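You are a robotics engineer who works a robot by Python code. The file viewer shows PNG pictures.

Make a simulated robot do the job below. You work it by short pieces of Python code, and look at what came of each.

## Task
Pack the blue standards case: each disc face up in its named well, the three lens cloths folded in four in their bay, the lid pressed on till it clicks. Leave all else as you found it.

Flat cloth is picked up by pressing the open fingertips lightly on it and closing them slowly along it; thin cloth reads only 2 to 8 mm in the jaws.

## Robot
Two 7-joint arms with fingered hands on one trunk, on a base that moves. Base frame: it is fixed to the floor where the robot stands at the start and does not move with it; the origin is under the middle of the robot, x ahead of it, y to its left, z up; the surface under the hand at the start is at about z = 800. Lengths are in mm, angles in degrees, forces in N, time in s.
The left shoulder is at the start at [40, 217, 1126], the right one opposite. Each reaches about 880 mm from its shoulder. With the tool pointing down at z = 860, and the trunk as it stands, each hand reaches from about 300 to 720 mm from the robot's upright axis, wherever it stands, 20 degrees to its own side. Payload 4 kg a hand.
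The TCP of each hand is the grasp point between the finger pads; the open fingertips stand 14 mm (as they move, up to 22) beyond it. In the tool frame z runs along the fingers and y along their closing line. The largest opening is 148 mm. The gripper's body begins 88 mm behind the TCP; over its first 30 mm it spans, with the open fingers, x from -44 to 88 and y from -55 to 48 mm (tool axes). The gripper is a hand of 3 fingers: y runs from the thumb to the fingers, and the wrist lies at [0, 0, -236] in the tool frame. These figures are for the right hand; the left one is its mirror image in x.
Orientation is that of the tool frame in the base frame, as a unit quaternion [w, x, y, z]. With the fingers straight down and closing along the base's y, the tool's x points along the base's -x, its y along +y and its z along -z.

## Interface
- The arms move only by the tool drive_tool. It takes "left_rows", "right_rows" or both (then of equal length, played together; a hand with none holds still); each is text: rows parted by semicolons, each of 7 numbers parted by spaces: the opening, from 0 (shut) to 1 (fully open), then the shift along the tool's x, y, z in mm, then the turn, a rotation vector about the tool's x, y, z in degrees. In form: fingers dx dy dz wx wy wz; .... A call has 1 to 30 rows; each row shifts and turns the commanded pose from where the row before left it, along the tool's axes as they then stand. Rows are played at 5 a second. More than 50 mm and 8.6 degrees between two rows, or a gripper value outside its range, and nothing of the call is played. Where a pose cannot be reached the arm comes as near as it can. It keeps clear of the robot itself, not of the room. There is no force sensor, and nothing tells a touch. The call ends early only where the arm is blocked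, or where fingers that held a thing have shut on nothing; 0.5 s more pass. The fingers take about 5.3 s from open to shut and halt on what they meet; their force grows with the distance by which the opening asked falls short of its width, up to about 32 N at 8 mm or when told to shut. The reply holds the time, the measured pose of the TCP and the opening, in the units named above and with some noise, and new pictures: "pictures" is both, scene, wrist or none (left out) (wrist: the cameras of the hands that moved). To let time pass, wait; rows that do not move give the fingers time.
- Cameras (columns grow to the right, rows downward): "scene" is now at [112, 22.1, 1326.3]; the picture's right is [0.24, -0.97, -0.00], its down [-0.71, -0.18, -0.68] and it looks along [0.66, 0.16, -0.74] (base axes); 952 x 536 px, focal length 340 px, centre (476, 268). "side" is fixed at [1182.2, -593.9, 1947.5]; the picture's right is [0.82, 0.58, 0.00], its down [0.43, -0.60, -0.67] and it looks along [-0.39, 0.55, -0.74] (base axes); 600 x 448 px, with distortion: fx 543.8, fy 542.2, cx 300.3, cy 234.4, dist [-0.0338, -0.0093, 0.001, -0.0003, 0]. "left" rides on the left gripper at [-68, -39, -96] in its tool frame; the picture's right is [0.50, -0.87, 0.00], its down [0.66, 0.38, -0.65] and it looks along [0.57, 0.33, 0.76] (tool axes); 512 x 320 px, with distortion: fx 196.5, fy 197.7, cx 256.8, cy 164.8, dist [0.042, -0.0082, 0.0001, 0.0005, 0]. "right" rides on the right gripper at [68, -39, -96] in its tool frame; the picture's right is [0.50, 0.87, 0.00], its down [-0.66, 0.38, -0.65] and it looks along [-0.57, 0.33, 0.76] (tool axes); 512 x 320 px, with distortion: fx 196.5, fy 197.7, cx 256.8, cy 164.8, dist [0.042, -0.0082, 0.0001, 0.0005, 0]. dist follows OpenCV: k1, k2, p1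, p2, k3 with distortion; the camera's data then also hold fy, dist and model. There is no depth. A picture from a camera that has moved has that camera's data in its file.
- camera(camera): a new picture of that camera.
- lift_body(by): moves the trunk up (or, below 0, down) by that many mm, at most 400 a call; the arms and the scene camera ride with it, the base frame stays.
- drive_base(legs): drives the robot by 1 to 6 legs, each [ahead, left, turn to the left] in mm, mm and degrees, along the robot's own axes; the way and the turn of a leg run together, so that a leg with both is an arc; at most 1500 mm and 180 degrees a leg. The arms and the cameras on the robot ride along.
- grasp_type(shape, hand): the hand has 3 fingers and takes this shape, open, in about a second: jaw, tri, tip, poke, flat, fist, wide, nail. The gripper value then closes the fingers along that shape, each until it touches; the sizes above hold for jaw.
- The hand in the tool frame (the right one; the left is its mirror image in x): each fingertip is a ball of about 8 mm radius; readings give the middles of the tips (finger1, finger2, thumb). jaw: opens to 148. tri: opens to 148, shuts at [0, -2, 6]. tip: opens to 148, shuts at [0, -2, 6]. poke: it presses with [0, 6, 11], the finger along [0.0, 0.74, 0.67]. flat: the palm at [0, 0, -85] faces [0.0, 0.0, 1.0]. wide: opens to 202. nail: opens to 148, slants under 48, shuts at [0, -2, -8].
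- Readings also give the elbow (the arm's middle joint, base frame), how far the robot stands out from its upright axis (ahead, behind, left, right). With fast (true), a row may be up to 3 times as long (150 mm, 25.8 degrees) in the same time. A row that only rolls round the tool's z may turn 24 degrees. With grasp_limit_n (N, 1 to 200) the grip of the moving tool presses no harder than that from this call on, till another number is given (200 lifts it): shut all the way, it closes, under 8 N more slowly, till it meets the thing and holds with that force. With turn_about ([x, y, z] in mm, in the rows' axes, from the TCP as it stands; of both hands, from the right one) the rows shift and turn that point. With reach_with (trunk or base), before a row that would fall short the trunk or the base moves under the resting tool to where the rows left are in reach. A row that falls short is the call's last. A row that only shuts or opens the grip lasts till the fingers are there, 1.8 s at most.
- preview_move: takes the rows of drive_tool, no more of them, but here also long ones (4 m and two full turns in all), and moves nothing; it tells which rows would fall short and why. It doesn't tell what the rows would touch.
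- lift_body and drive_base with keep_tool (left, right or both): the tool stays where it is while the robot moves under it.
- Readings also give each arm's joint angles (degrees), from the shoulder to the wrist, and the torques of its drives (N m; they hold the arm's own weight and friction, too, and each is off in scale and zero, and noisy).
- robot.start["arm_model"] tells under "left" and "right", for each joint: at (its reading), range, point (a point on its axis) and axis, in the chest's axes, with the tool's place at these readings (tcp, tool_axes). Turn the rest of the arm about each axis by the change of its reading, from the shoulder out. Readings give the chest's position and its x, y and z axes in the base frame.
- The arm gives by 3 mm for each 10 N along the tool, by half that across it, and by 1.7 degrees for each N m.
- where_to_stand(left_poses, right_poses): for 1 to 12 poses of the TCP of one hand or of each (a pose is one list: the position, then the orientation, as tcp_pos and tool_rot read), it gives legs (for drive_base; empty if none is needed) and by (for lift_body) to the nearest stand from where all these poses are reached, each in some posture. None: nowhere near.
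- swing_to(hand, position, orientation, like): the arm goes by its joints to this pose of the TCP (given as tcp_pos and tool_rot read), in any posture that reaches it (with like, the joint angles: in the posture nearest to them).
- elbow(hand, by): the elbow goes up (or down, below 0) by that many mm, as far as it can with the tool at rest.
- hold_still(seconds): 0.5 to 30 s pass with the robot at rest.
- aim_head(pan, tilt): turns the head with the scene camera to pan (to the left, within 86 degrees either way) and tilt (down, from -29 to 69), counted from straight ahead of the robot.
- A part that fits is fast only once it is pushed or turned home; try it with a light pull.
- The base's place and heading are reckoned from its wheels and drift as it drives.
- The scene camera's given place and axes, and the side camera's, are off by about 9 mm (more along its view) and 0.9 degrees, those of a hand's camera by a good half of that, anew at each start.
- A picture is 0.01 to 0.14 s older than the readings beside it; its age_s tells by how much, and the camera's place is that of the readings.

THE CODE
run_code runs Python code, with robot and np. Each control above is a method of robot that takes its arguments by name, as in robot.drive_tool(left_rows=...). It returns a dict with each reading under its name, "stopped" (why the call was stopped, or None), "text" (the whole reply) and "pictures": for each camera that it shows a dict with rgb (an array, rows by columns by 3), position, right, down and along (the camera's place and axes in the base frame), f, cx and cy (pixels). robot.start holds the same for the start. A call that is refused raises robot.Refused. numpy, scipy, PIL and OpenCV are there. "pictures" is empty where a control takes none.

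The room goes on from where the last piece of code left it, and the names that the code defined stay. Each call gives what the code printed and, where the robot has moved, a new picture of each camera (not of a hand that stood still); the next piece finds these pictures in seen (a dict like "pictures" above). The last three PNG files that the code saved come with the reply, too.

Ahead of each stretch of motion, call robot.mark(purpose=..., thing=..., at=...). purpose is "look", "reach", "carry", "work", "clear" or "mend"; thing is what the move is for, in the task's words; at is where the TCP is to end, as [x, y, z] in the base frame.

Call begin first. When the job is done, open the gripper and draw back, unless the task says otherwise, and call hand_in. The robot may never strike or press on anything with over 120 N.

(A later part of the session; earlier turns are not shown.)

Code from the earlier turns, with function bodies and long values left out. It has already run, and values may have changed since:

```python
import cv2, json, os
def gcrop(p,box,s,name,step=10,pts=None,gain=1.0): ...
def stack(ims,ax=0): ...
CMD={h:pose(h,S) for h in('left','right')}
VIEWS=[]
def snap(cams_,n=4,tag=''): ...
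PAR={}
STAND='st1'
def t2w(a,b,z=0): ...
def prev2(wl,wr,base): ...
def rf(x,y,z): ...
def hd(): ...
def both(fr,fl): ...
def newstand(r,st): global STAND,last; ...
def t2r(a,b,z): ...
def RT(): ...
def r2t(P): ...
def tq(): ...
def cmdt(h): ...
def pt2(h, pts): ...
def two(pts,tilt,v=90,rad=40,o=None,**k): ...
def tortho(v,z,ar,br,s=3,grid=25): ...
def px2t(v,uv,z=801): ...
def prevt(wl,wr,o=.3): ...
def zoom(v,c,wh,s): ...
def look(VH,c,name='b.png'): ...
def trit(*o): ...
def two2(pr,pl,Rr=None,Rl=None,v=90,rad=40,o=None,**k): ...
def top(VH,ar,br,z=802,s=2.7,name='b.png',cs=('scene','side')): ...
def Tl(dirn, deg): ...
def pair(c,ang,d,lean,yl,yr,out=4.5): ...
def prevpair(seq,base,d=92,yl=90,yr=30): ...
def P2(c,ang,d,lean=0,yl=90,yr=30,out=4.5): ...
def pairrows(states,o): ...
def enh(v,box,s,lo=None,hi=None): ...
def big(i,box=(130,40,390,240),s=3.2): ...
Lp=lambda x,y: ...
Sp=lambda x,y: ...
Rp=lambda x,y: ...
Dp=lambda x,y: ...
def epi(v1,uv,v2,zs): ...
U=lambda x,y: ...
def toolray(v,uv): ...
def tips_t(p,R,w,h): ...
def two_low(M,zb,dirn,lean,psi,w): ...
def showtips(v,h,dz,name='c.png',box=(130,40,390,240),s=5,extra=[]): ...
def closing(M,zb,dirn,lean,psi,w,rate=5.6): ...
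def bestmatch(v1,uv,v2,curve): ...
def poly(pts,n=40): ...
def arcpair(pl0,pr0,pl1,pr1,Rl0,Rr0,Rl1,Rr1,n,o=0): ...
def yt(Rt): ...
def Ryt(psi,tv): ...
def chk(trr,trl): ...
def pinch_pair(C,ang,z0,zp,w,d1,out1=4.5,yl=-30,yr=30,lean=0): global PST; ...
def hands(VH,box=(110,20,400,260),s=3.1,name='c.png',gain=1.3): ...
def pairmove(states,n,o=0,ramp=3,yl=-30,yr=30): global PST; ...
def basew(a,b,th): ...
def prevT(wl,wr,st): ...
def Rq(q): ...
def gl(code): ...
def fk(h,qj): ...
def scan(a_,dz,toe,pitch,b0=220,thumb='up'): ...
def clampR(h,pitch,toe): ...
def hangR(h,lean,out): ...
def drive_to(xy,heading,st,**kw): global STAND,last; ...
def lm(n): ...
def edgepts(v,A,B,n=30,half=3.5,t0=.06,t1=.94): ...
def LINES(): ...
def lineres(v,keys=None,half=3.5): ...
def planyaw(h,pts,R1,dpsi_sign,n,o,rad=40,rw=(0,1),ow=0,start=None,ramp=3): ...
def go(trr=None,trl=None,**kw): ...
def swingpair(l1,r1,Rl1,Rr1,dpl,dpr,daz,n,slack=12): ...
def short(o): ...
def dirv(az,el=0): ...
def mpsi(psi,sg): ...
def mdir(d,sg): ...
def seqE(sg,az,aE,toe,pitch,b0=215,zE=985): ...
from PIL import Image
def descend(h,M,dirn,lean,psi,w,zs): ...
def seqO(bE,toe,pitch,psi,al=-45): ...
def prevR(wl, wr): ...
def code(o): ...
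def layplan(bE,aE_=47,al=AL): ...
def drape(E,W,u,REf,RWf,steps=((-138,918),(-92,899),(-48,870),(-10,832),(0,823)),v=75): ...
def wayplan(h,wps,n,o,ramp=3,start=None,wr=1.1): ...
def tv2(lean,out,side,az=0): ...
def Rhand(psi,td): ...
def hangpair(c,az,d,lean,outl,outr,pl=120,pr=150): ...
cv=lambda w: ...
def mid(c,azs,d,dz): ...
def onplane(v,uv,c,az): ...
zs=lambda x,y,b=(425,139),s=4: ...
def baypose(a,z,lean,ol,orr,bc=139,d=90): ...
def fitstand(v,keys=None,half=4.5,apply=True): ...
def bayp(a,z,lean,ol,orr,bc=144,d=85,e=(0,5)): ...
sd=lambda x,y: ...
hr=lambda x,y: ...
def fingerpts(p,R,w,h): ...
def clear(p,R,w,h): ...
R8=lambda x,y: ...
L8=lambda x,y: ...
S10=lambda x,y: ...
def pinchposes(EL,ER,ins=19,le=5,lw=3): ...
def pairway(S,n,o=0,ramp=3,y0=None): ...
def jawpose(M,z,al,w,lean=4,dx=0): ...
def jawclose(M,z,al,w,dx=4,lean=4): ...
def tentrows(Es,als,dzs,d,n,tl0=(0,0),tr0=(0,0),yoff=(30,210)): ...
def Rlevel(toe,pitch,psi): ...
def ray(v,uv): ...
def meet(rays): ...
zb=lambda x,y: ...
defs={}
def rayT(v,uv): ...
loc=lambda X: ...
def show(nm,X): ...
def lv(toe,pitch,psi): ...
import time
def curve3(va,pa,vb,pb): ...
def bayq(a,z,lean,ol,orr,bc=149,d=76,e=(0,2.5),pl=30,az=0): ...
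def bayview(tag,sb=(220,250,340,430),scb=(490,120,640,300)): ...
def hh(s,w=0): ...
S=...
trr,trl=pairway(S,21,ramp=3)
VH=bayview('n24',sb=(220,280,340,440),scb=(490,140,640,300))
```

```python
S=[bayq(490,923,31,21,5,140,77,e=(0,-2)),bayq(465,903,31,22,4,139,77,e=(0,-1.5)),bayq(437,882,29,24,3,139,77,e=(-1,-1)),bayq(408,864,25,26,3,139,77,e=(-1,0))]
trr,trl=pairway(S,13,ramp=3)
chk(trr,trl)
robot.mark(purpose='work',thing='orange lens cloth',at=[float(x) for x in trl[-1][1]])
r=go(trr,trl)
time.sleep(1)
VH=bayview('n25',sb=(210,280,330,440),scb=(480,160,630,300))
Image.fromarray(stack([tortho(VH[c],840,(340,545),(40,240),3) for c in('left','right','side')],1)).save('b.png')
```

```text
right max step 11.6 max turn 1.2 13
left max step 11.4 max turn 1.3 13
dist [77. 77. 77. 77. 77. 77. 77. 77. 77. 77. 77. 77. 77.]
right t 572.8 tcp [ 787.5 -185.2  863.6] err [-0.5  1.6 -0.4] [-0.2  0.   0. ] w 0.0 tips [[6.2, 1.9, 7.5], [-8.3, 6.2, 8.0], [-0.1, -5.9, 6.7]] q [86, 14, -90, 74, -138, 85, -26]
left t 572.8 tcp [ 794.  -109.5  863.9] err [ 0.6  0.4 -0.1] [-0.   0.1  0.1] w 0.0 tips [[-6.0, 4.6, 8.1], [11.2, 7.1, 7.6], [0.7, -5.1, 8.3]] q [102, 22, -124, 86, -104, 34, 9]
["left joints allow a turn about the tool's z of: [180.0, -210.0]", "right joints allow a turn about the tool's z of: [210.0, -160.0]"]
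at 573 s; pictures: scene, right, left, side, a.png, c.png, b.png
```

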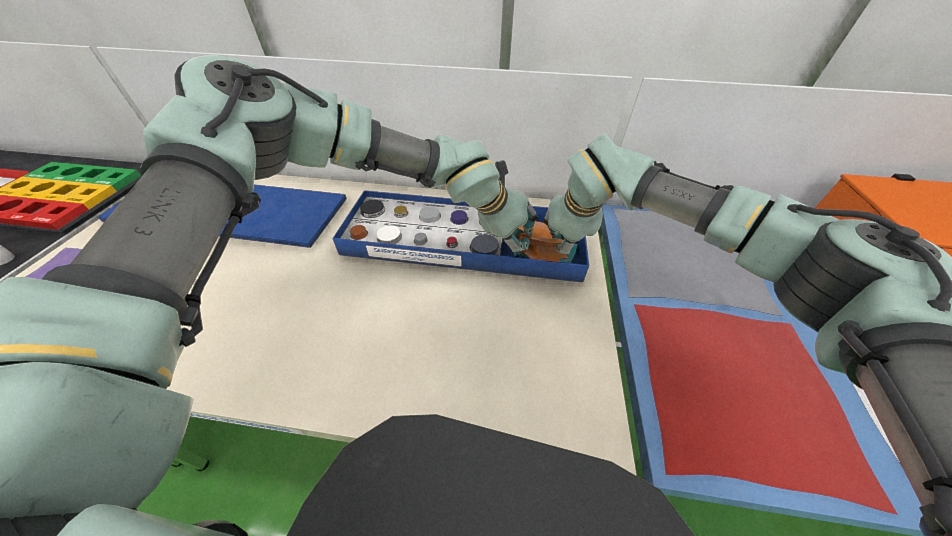

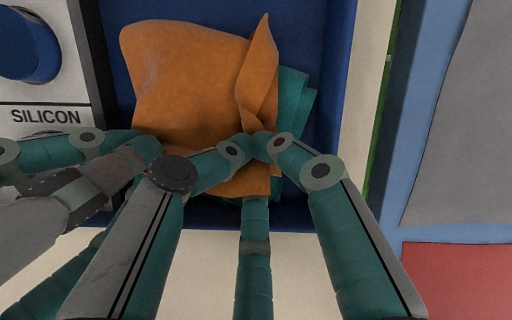

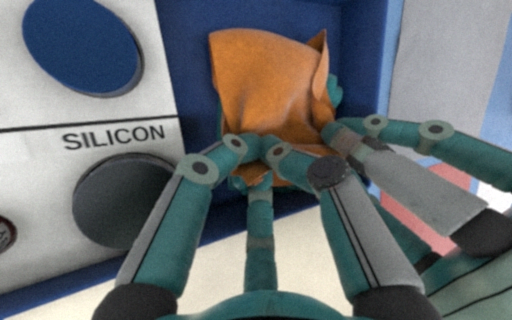

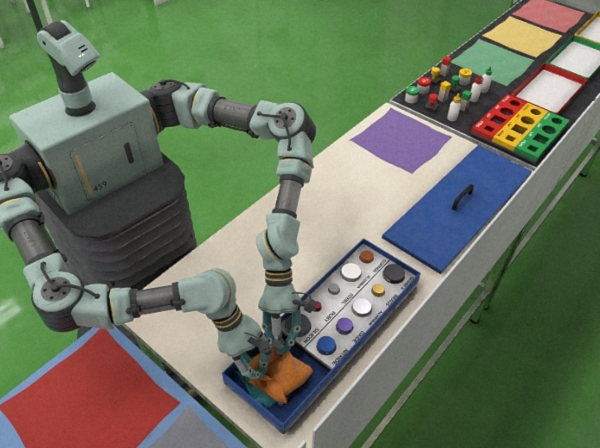

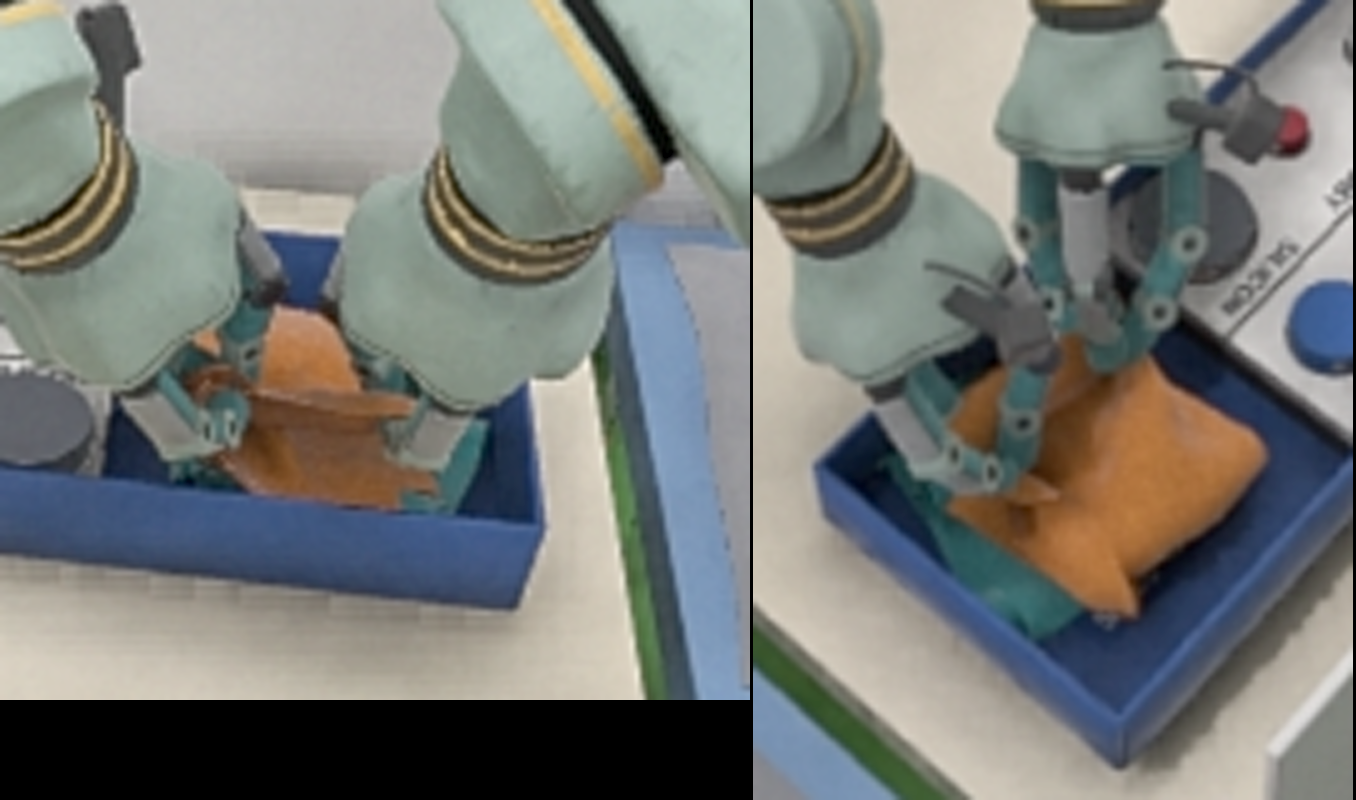

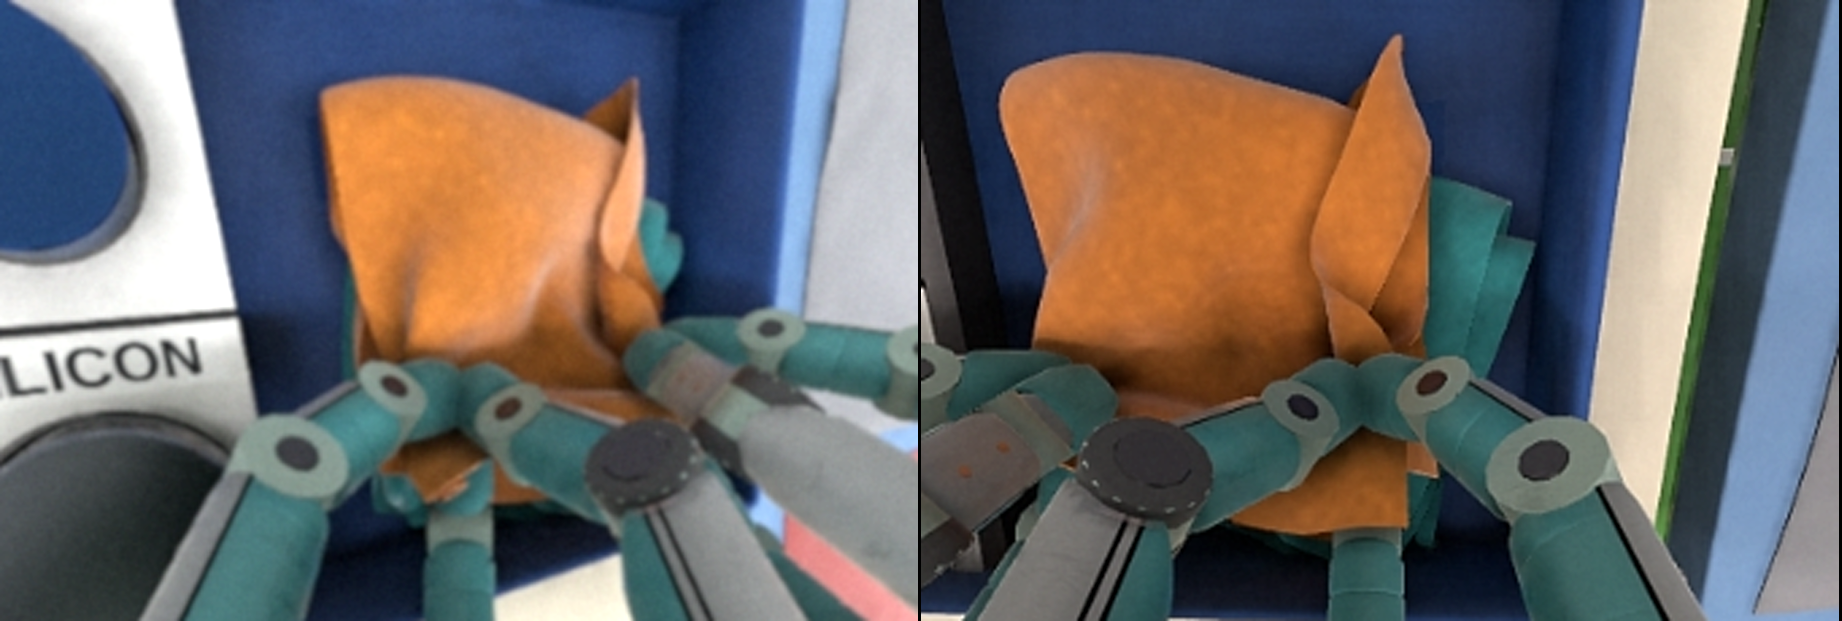

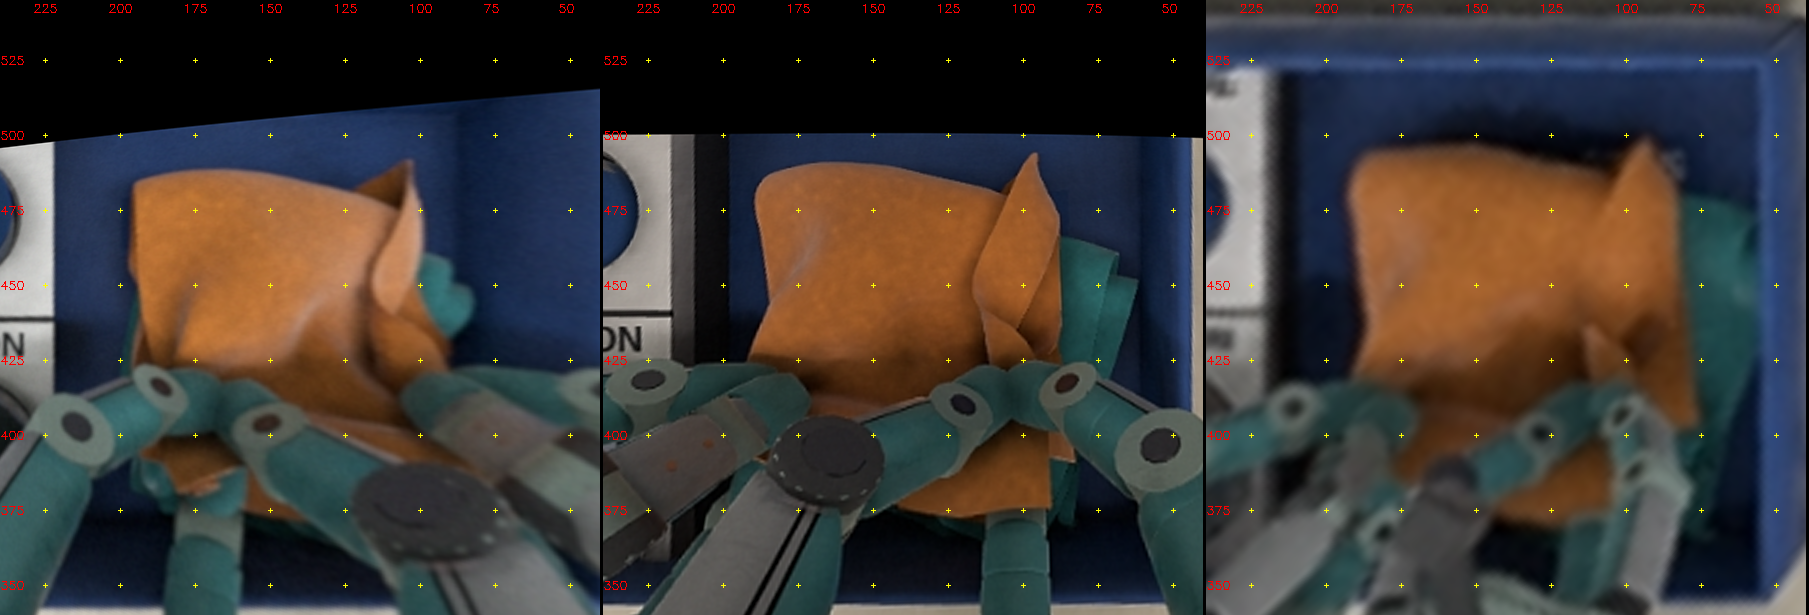

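```python
o=24/148
hold2=lambda h,k:[(o,)+CMD[h]]*k
S=[bayq(405,866,25,26,6,139,87,e=(-1,0)),bayq(392,885,26,26,10,139,96,e=(0,0)),bayq(366,925,26,26,14,139,112,e=(0,0)),bayq(335,975,24,26,18,139,130,e=(0,0))]
print([(hh(s,24),clear(*cv(s[0]),24,'left'),clear(*cv(s[1]),24,'right')) for s in S])
trr,trl=pairway(S,14,o=o,ramp=6)
trr=hold2('right',2)+trr; trl=hold2('left',2)+trl
chk(trr,trl)
robot.mark(purpose='clear',thing='orange lens cloth',at=[float(x) for x in trl[-1][1]])
r=go(trr,trl)
time.sleep(1.5)
VH=bayview('n26',sb=(210,290,330,440),scb=(480,170,630,300))
Image.fromarray(stack([tortho(VH[c],838,(340,545),(40,240),3) for c in('left','right','side')],1)).save('b.png')
```

```text
[(11.7, ('near', 8.5), ('near', 10.3)), (24.3, ('near', 19.2), ('near', 19.2)), (44.1, ('near', 52.7), ('near', 52.1)), (66.0, ('near', 107.1), ('near', 106.7))]
right max step 16.5 max turn 1.9 16
left max step 16.6 max turn 0.6 16
dist [ 77.  77.  81.  88.  91.  94.  98. 103. 109. 114. 119. 123. 126. 128. 129. 130.]
right t 577.0 tcp [ 711.3 -204.9  975.1] err [-0.5  1.1  0.1] [-0.3 -0.  -0.2] w 23.0 tips [[16.9, 10.0, 6.5], [-16.4, 10.0, 5.5], [-0.7, -20.7, 6.0]] q [90, 31, -79, 98, -127, 88, -24]
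left t 577.0 tcp [724.  -75.9 974.9] err [-0.3  0.7 -0.1] [-0.2 -0.1  0.1] w 24.1 tips [[-17.2, 9.6, 5.6], [17.6, 9.6, 6.2], [0.1, -19.2, 7.1]] q [119, 31, -123, 106, -103, 43, 14]
["left joints allow a turn about the tool's z of: [190.0, -210.0]", "right joints allow a turn about the tool's z of: [220.0, -150.0]"]
at 577 s; pictures: scene, right, left, side, a.png, c.png, b.png
```

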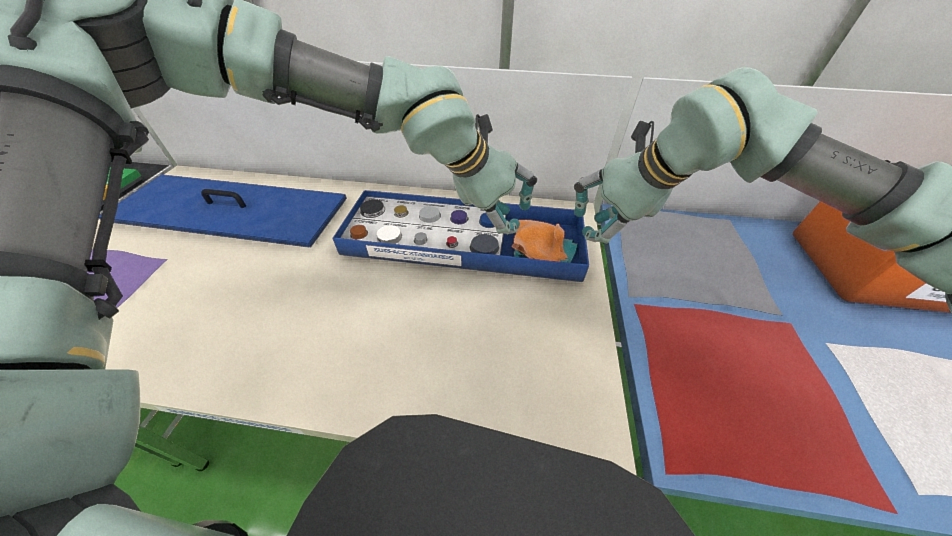

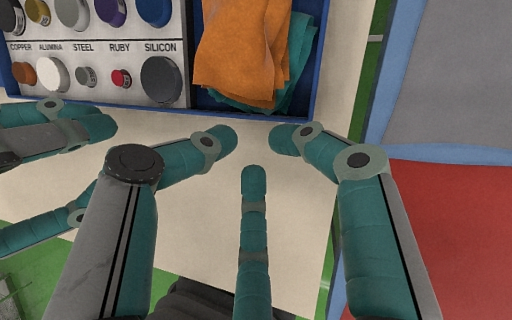

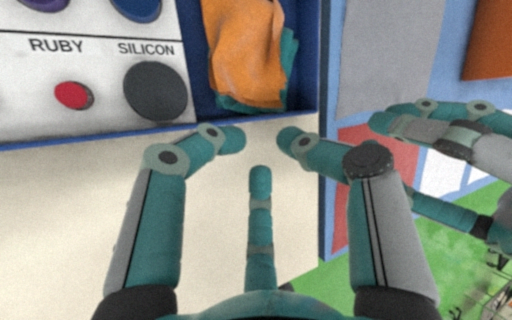

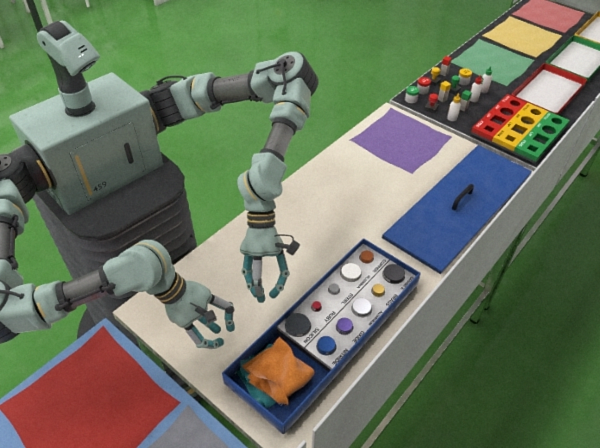

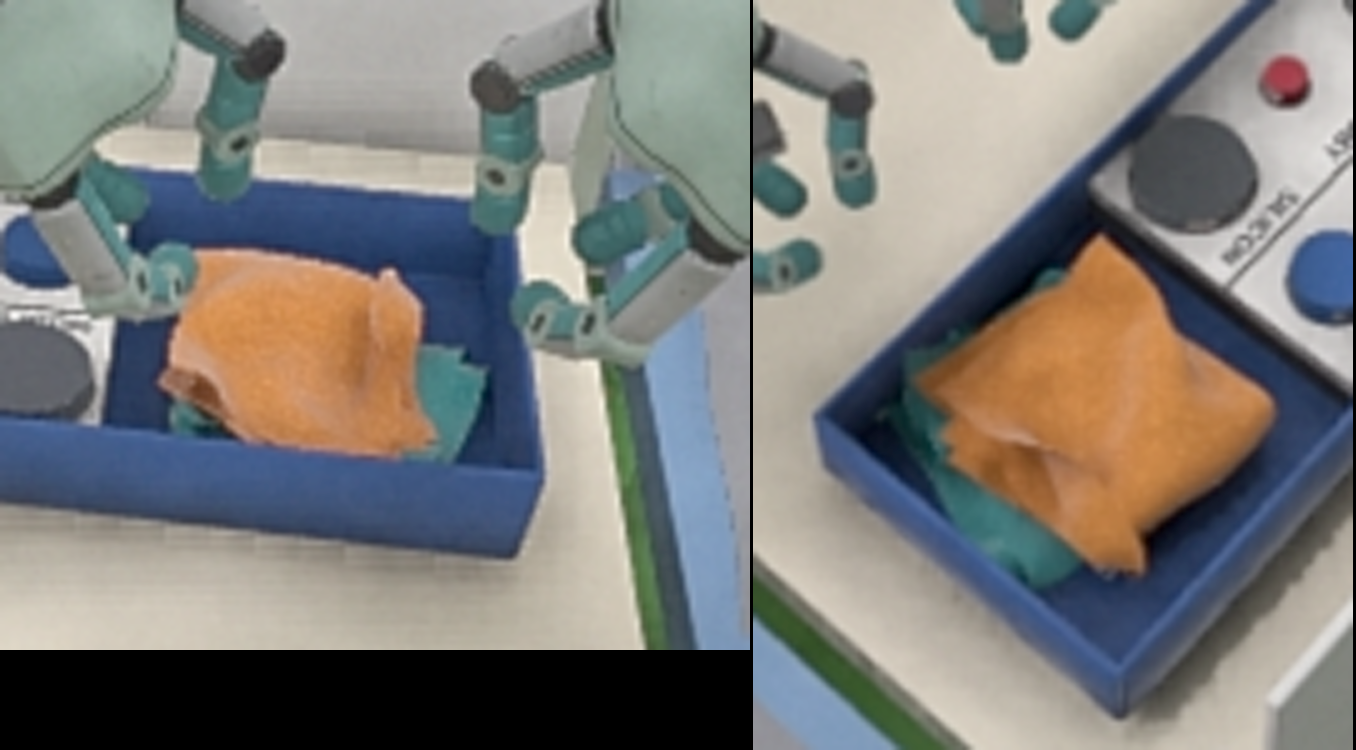

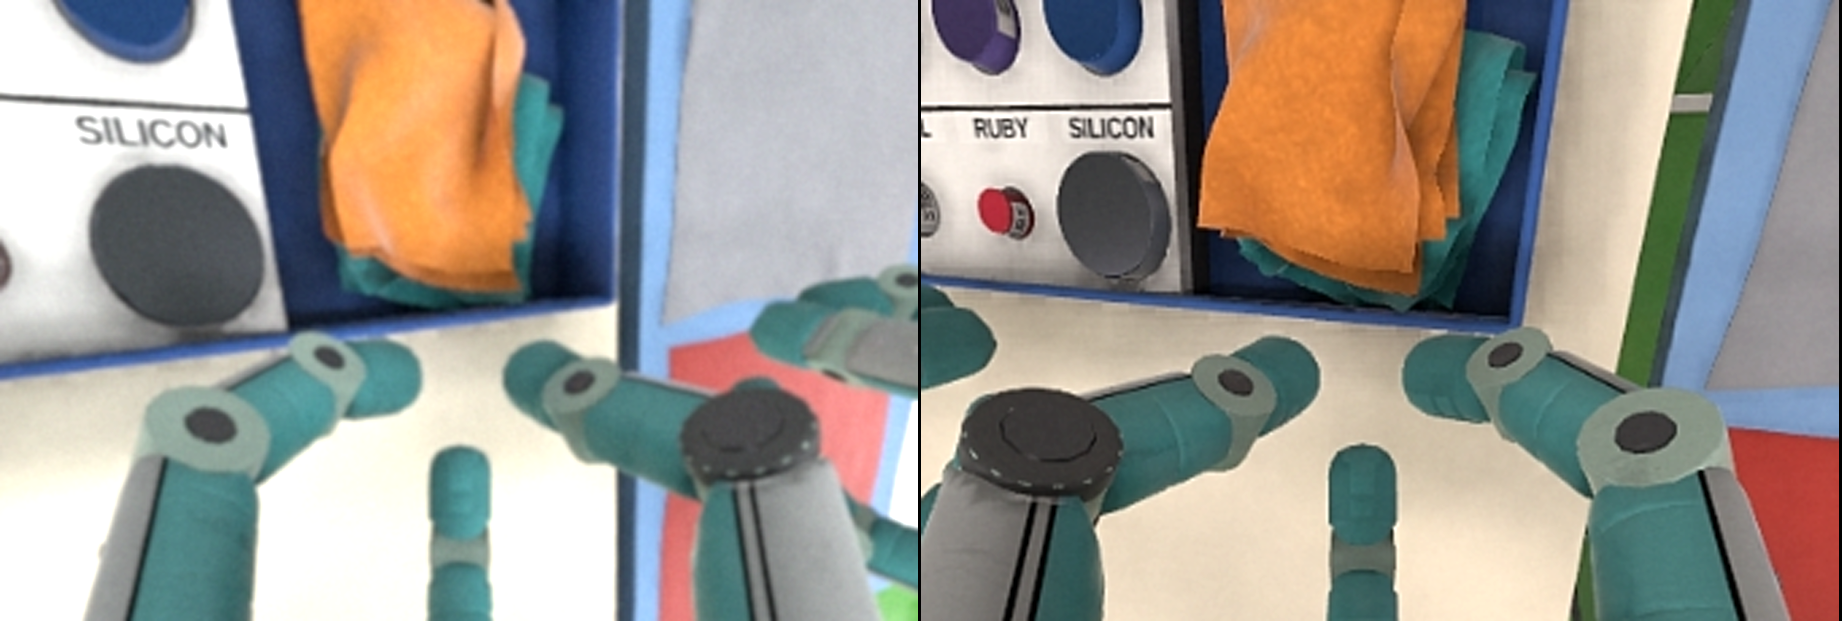

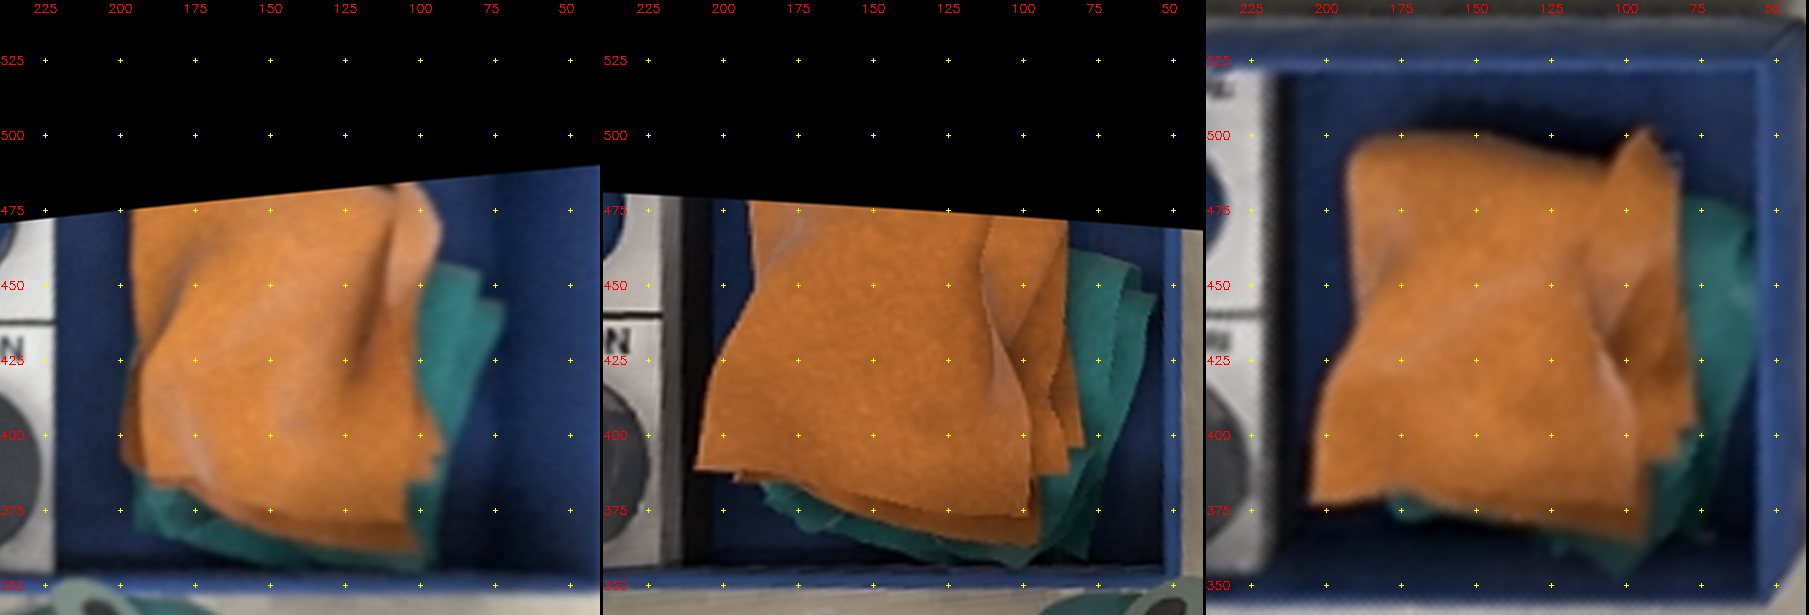

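```python
VH=snap(['scene','side','left','right'],6,'n27')
gcrop(VH['scene'],(500,205,590,270),12,'a.png',gain=1.1,step=5)
gcrop(VH['side'],(230,325,325,415),11,'b.png',gain=1.2,step=5)
L_=cv2.resize(VH['left']['rgb'][0:125,190:310],None,fx=7,fy=7,interpolation=cv2.INTER_CUBIC); R_=cv2.resize(VH['right']['rgb'][0:125,185:325],None,fx=7,fy=7,interpolation=cv2.INTER_CUBIC)
Image.fromarray(np.clip(stack([L_,R_],1)*1.3,0,255).astype(np.uint8)).save('c.png')
```

```text
at 577 s; pictures: a.png, b.png, c.png
```

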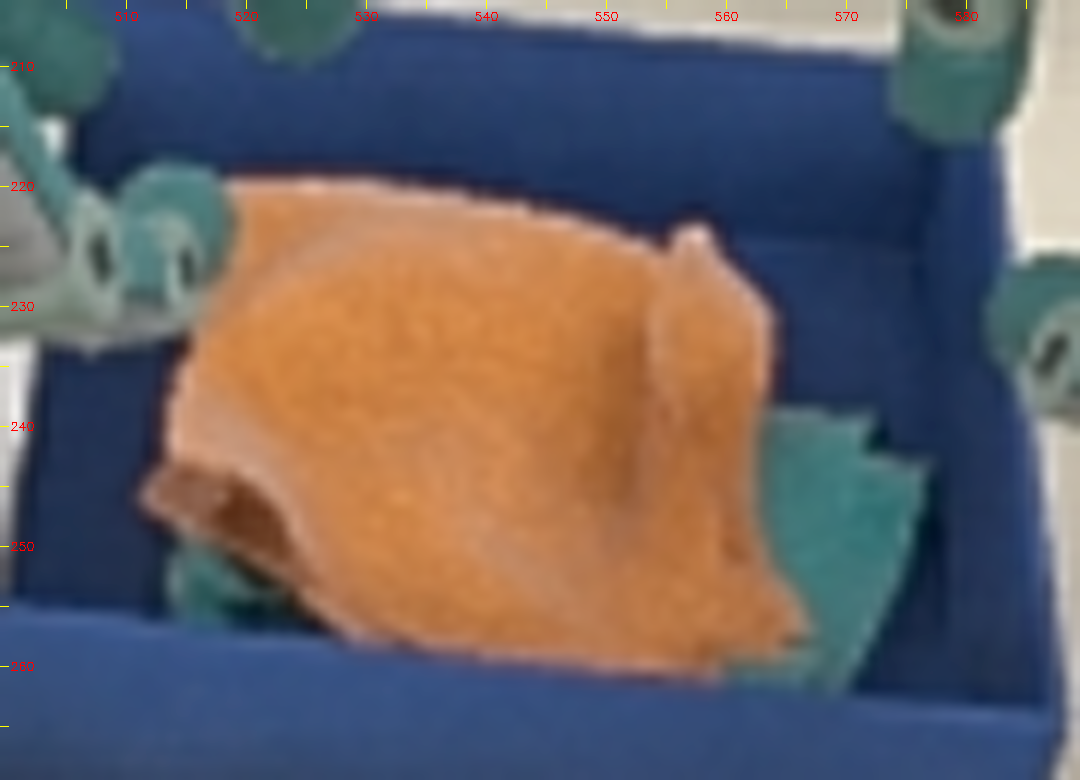

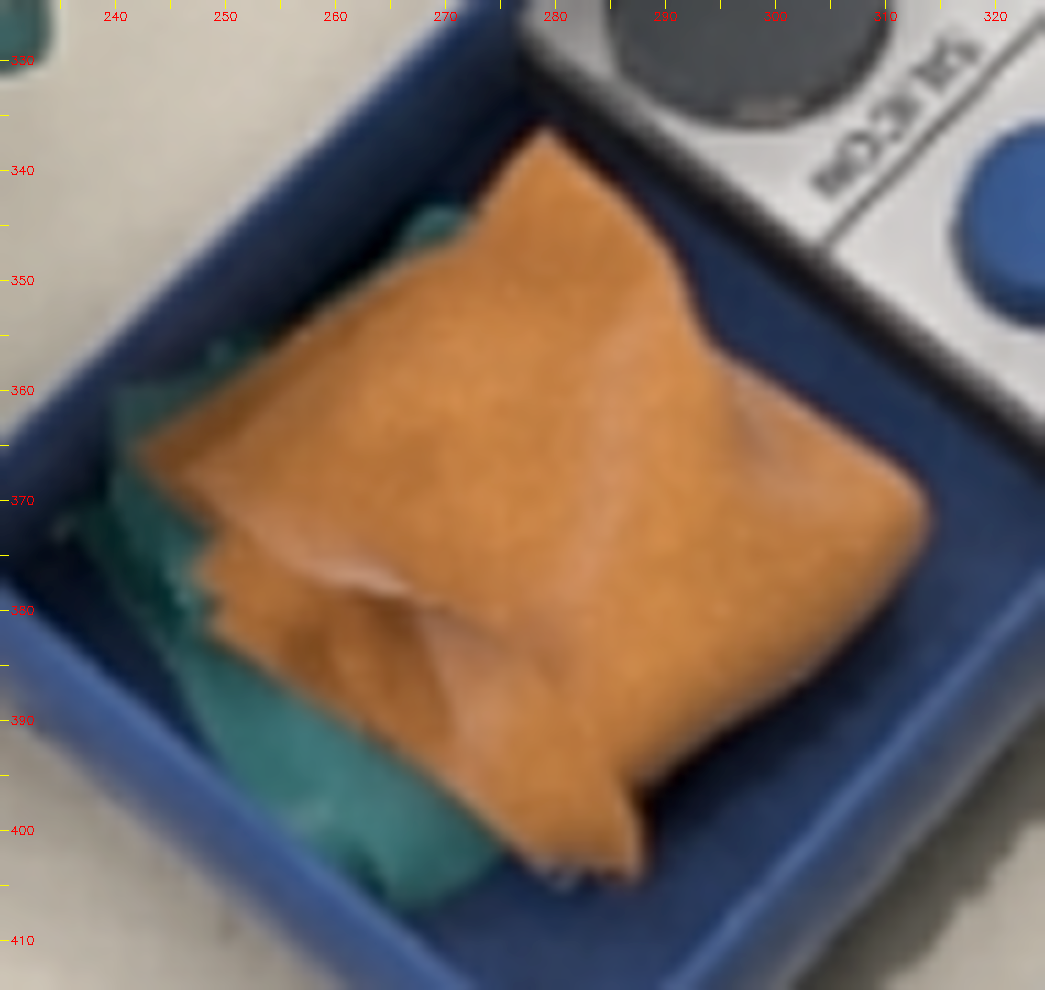

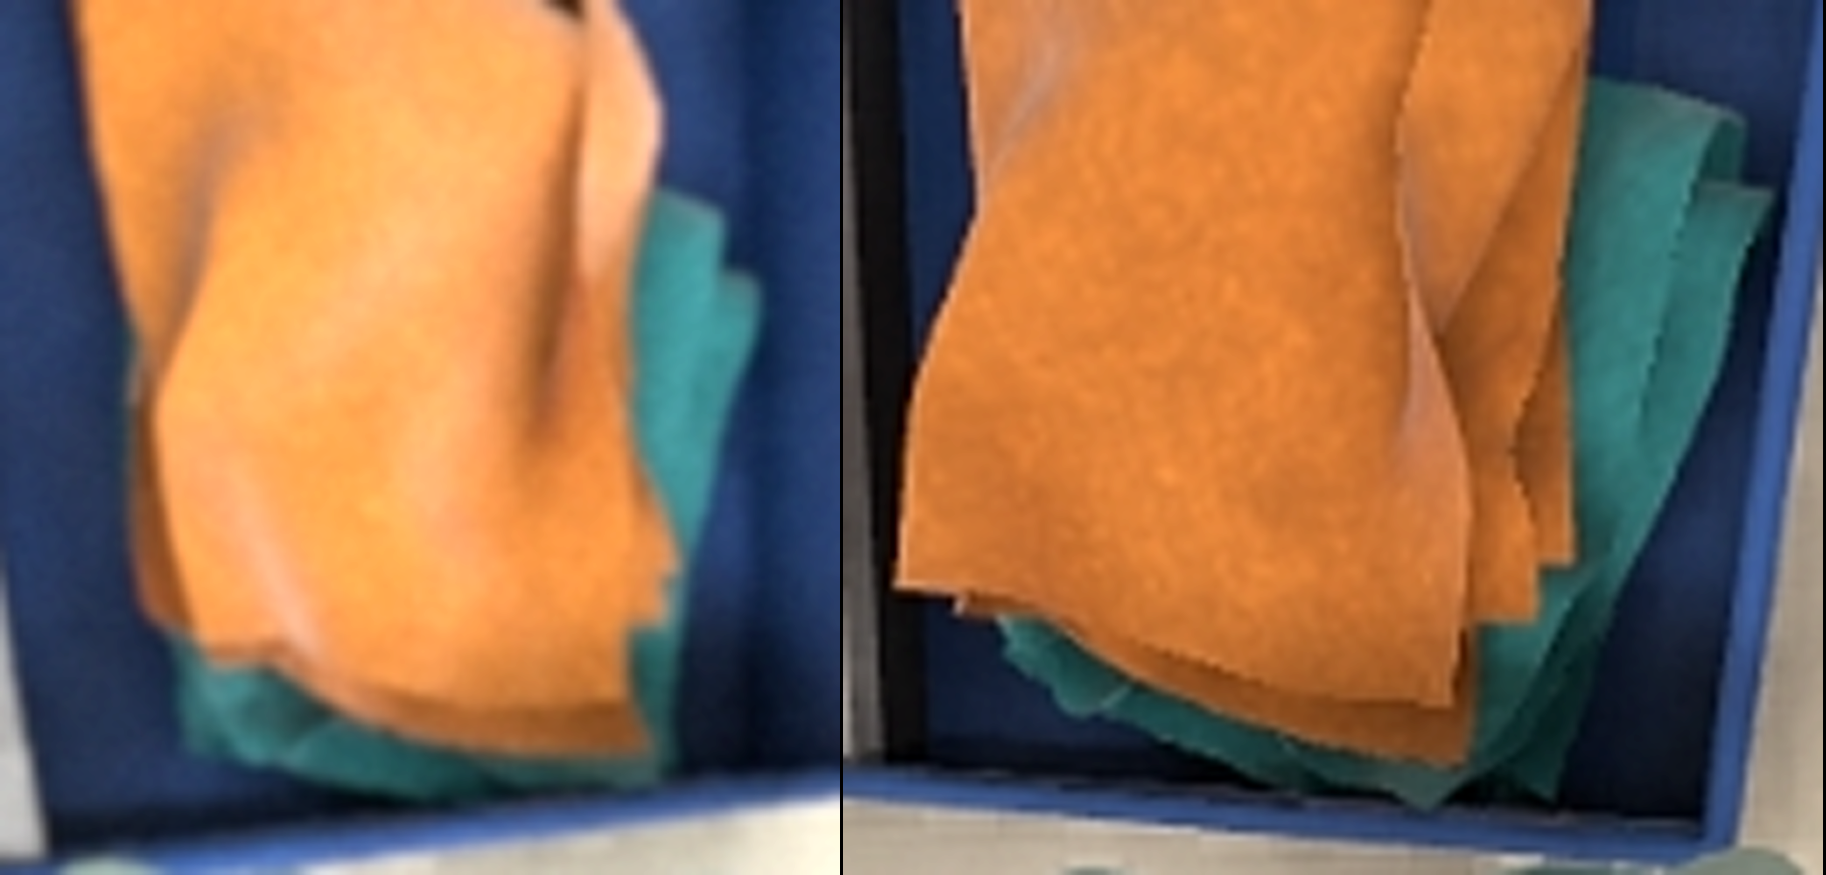

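```python
Lp=lambda x,y:(190+x/7-.5,y/7-.5); Rp=lambda x,y:(185+(x-843)/7-.5,y/7-.5)
for n,l,r_ in(('W',(200,655),(895,585)),('A',(627,700),(1452,707)),('P',(652,750),(1470,765)),('B',(665,618),(1538,618)),('Q',(680,565),(1575,565)),('E',(145,615),(957,610)),('flapkink',(592,275),(1408,275)),('tealA',(655,790),(1425,808))):
    print(n,trit((VH['left'],Lp(*l)),(VH['right'],Rp(*r_))))
curve3(VH['left'],[Lp(580,200),Lp(585,100),Lp(587,20)],VH['right'],[Rp(1410,280),Rp(1398,180),Rp(1412,80),Rp(1428,0)])
print('peak',trit((VH['scene'],(557.5,223.5)),(VH['side'],(287,404))))
print('loopL',trit((VH['scene'],(518,220)),(VH['side'],(313,370))))
# dense surface by plane sweep between the two hand cameras
def hmap(VH,cs,ar,br,zs_,s=1.0,sig=7):
    best=None
    for z in zs_:
        I=[cv2.cvtColor(tortho(VH[c],z,ar,br,s,grid=0),cv2.COLOR_RGB2GRAY).astype(np.float32) for c in cs]
        I=[cv2.GaussianBlur(i,(0,0),1.2)-cv2.GaussianBlur(i,(0,0),6) for i in I]
        G=lambda x:cv2.GaussianBlur(x,(0,0),sig); c=G(I[0]*I[1])/np.sqrt(G(I[0]**2)*G(I[1]**2)+1e-3)
        if best is None: best=c.copy(); Z=np.full(c.shape,float(z))
        m=c>best; Z[m]=z; best[m]=c[m]
    return Z,best
Z,C=hmap(VH,('left','right'),(360,480),(70,210),np.arange(810,876,1.5))
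print('b:',list(range(200,70,-15)))
for a in range(470,360,-15): print(a,[f"{Z[480-a,210-b]:.0f}{'' if C[480-a,210-b]>.6 else '?'}" for b in range(200,70,-15)])
```

```text
W (array([385.4, 196.1, 857.6]), np.float64(2.0))
A (array([372.3, 100.3, 829.5]), np.float64(0.7))
P (array([362.3,  95.8, 831.1]), np.float64(0.9))
B (array([387.8,  87.1, 824.5]), np.float64(0.8))
Q (array([397.4,  81.7, 822.6]), np.float64(0.3))
E (array([388.5, 198.6, 834.6]), np.float64(2.8))
flapkink (array([440.2, 110.8, 840.4]), np.float64(3.1))
tealA (array([354.8, 101.4, 840.4]), np.float64(0.9))
(272.3571428571429, 28.071428571428573) [264.5  20.4] [454.2 112.4 840.9] 0.0
(273.07142857142856, 13.785714285714286) [267.3   3.5] [468.9 110.4 840.8] 0.1
(273.3571428571429, 2.357142857142857) [268.1  -0.5] [476.1 110.2 841.1] 4.6
peak (array([498.7,  98.9, 826.7]), np.float64(0.7))
loopL (array([490.9, 192.1, 833.1]), np.float64(0.2))
b: [200, 185, 170, 155, 140, 125, 110, 95, 80]
470 ['831', '831', '840', '840', '842?', '840?', '842?', '830?', '830']
455 ['831', '831', '855?', '846', '844?', '840?', '840?', '831?', '822?']
440 ['872?', '852?', '852', '874?', '826?', '831?', '814?', '818?', '820']
425 ['849', '850', '852', '832?', '831', '828?', '810?', '838?', '852']
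410 ['850', '852', '854?', '834?', '836?', '826?', '834?', '832?', '848?']
395 ['872', '854', '836', '831', '830', '824', '830', '828?', '828?']
380 ['872', '831?', '831', '826?', '820', '822?', '830', '828', '826']
365 ['825?', '824', '810', '850', '814', '812', '828?', '832?', '814?']
at 577 s; pictures: none, as the robot has not moved
```

```python
V9={v['cam']:v for v in VIEWS if v['tag']=='n9'}
Image.fromarray(stack([tortho(V9['scene'],801,(-30,400),(880,1400),1.7,50),tortho(VH['side'],801,(-30,400),(880,1400),1.7,50)],1)).save('a.png')
gcrop(V9['scene'],(140,170,360,320),5,'b.png',gain=1.2)
gcrop(VH['side'],(385,40,515,140),8,'c.png',gain=1.2)
print([k for k in defs][-40:])
```

```text
['basew', 'prevT', 'clampR', 'gl', 'scan', 'hangR', 'lm', 'edgepts', 'LINES', 'lineres', 'go', 'swingpair', 'dirv', 'mpsi', 'mdir', 'seqE', 'descend', 'seqO', 'prevR', 'code', 'layplan', 'drape', 'wayplan', 'tv2', 'Rhand', 'hangpair', 'mid', 'baypose', 'fitstand', 'bayp', 'pairway', 'fingerpts', 'clear', 'pinchposes', 'jawpose', 'jawclose', 'tentrows', 'Rlevel', 'meet', 'rayT']
at 577 s; pictures: a.png, b.png, c.png
```

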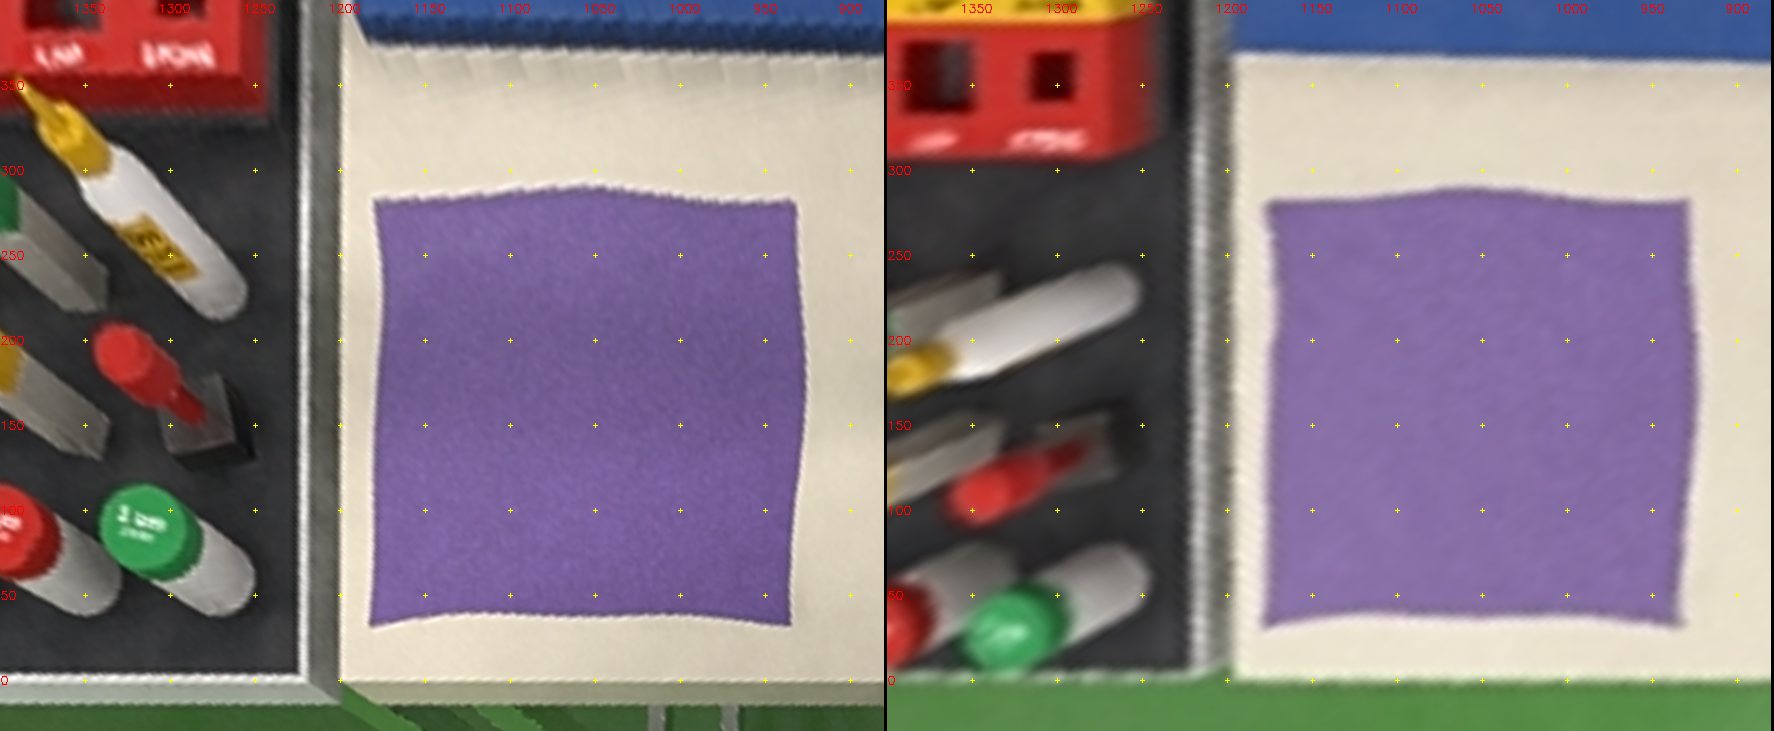

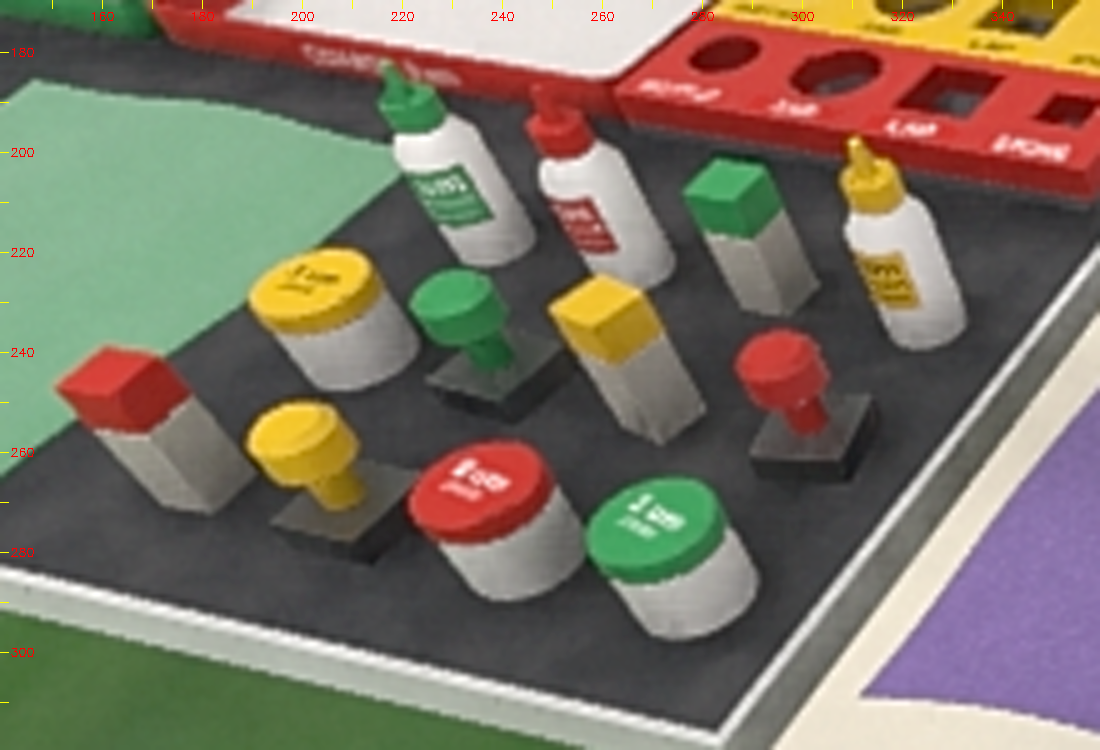

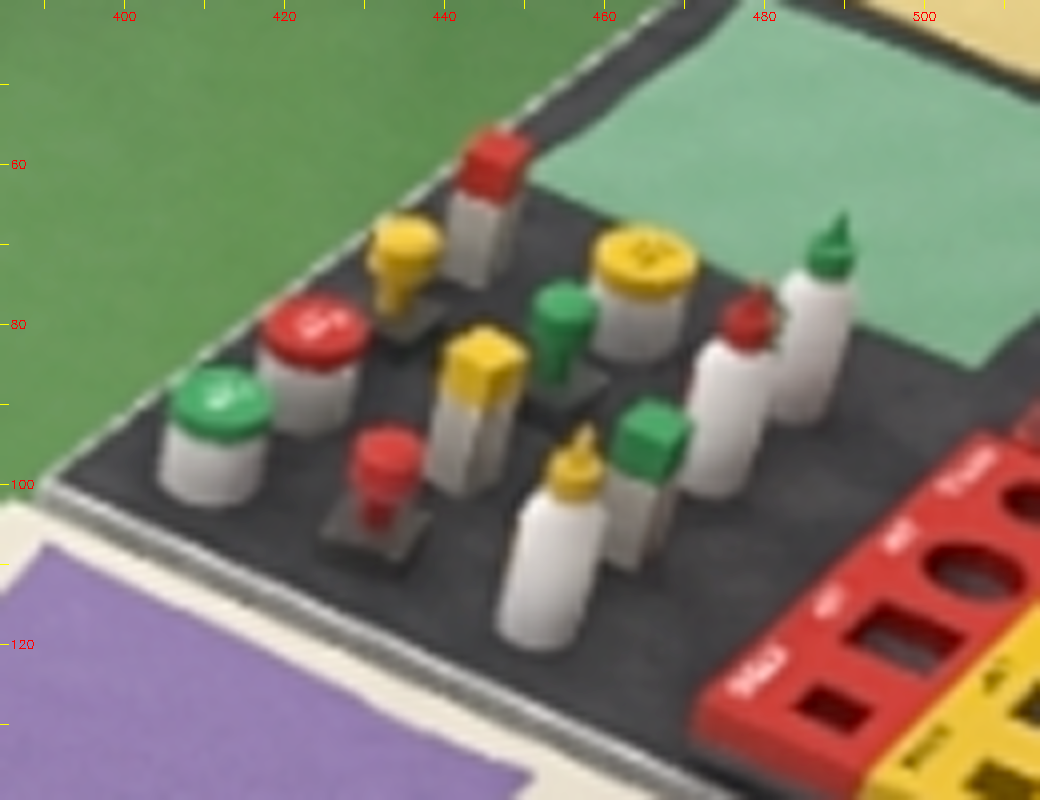

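```python
robot.mark(purpose='reach',thing='purple lens cloth',at=[float(x) for x in t2r(156,1177,815)])
r=drive_to(t2w(-388,1052),-5.3,'st9')
VH=snap(['scene','side','left','right'],4,'p1')
print(LINES().keys()); print(lineres(VH['scene']))
print(cmdt('left'),cmdt('right'),PAR[STAND])
Image.fromarray(stack([tortho(VH[c],801,(-30,400),(860,1300),1.4,50) for c in('scene','left','right')],1)).save('a.png')
```

```text
leg [-182.8  846. ] 5.89985103338497 wanted [ 85.9 836.8] got [90.7, 850.7, -5.8] None
dict_keys(['front', 'right', 'cfar', 'cleft', 'cright', 'cbot'])
{'front': (14, -2.6, 0.3), 'cfar': (12, 0.9, 0.1), 'cleft': (30, -0.75, 0.35), 'cbot': (17, -1.7, 0.1)}
[ 194.8 1125.   974.9] [207.  996.4 974.7] [-5.5  2.2  0.2]
at 582 s; pictures: scene, right, left, side, a.png
```

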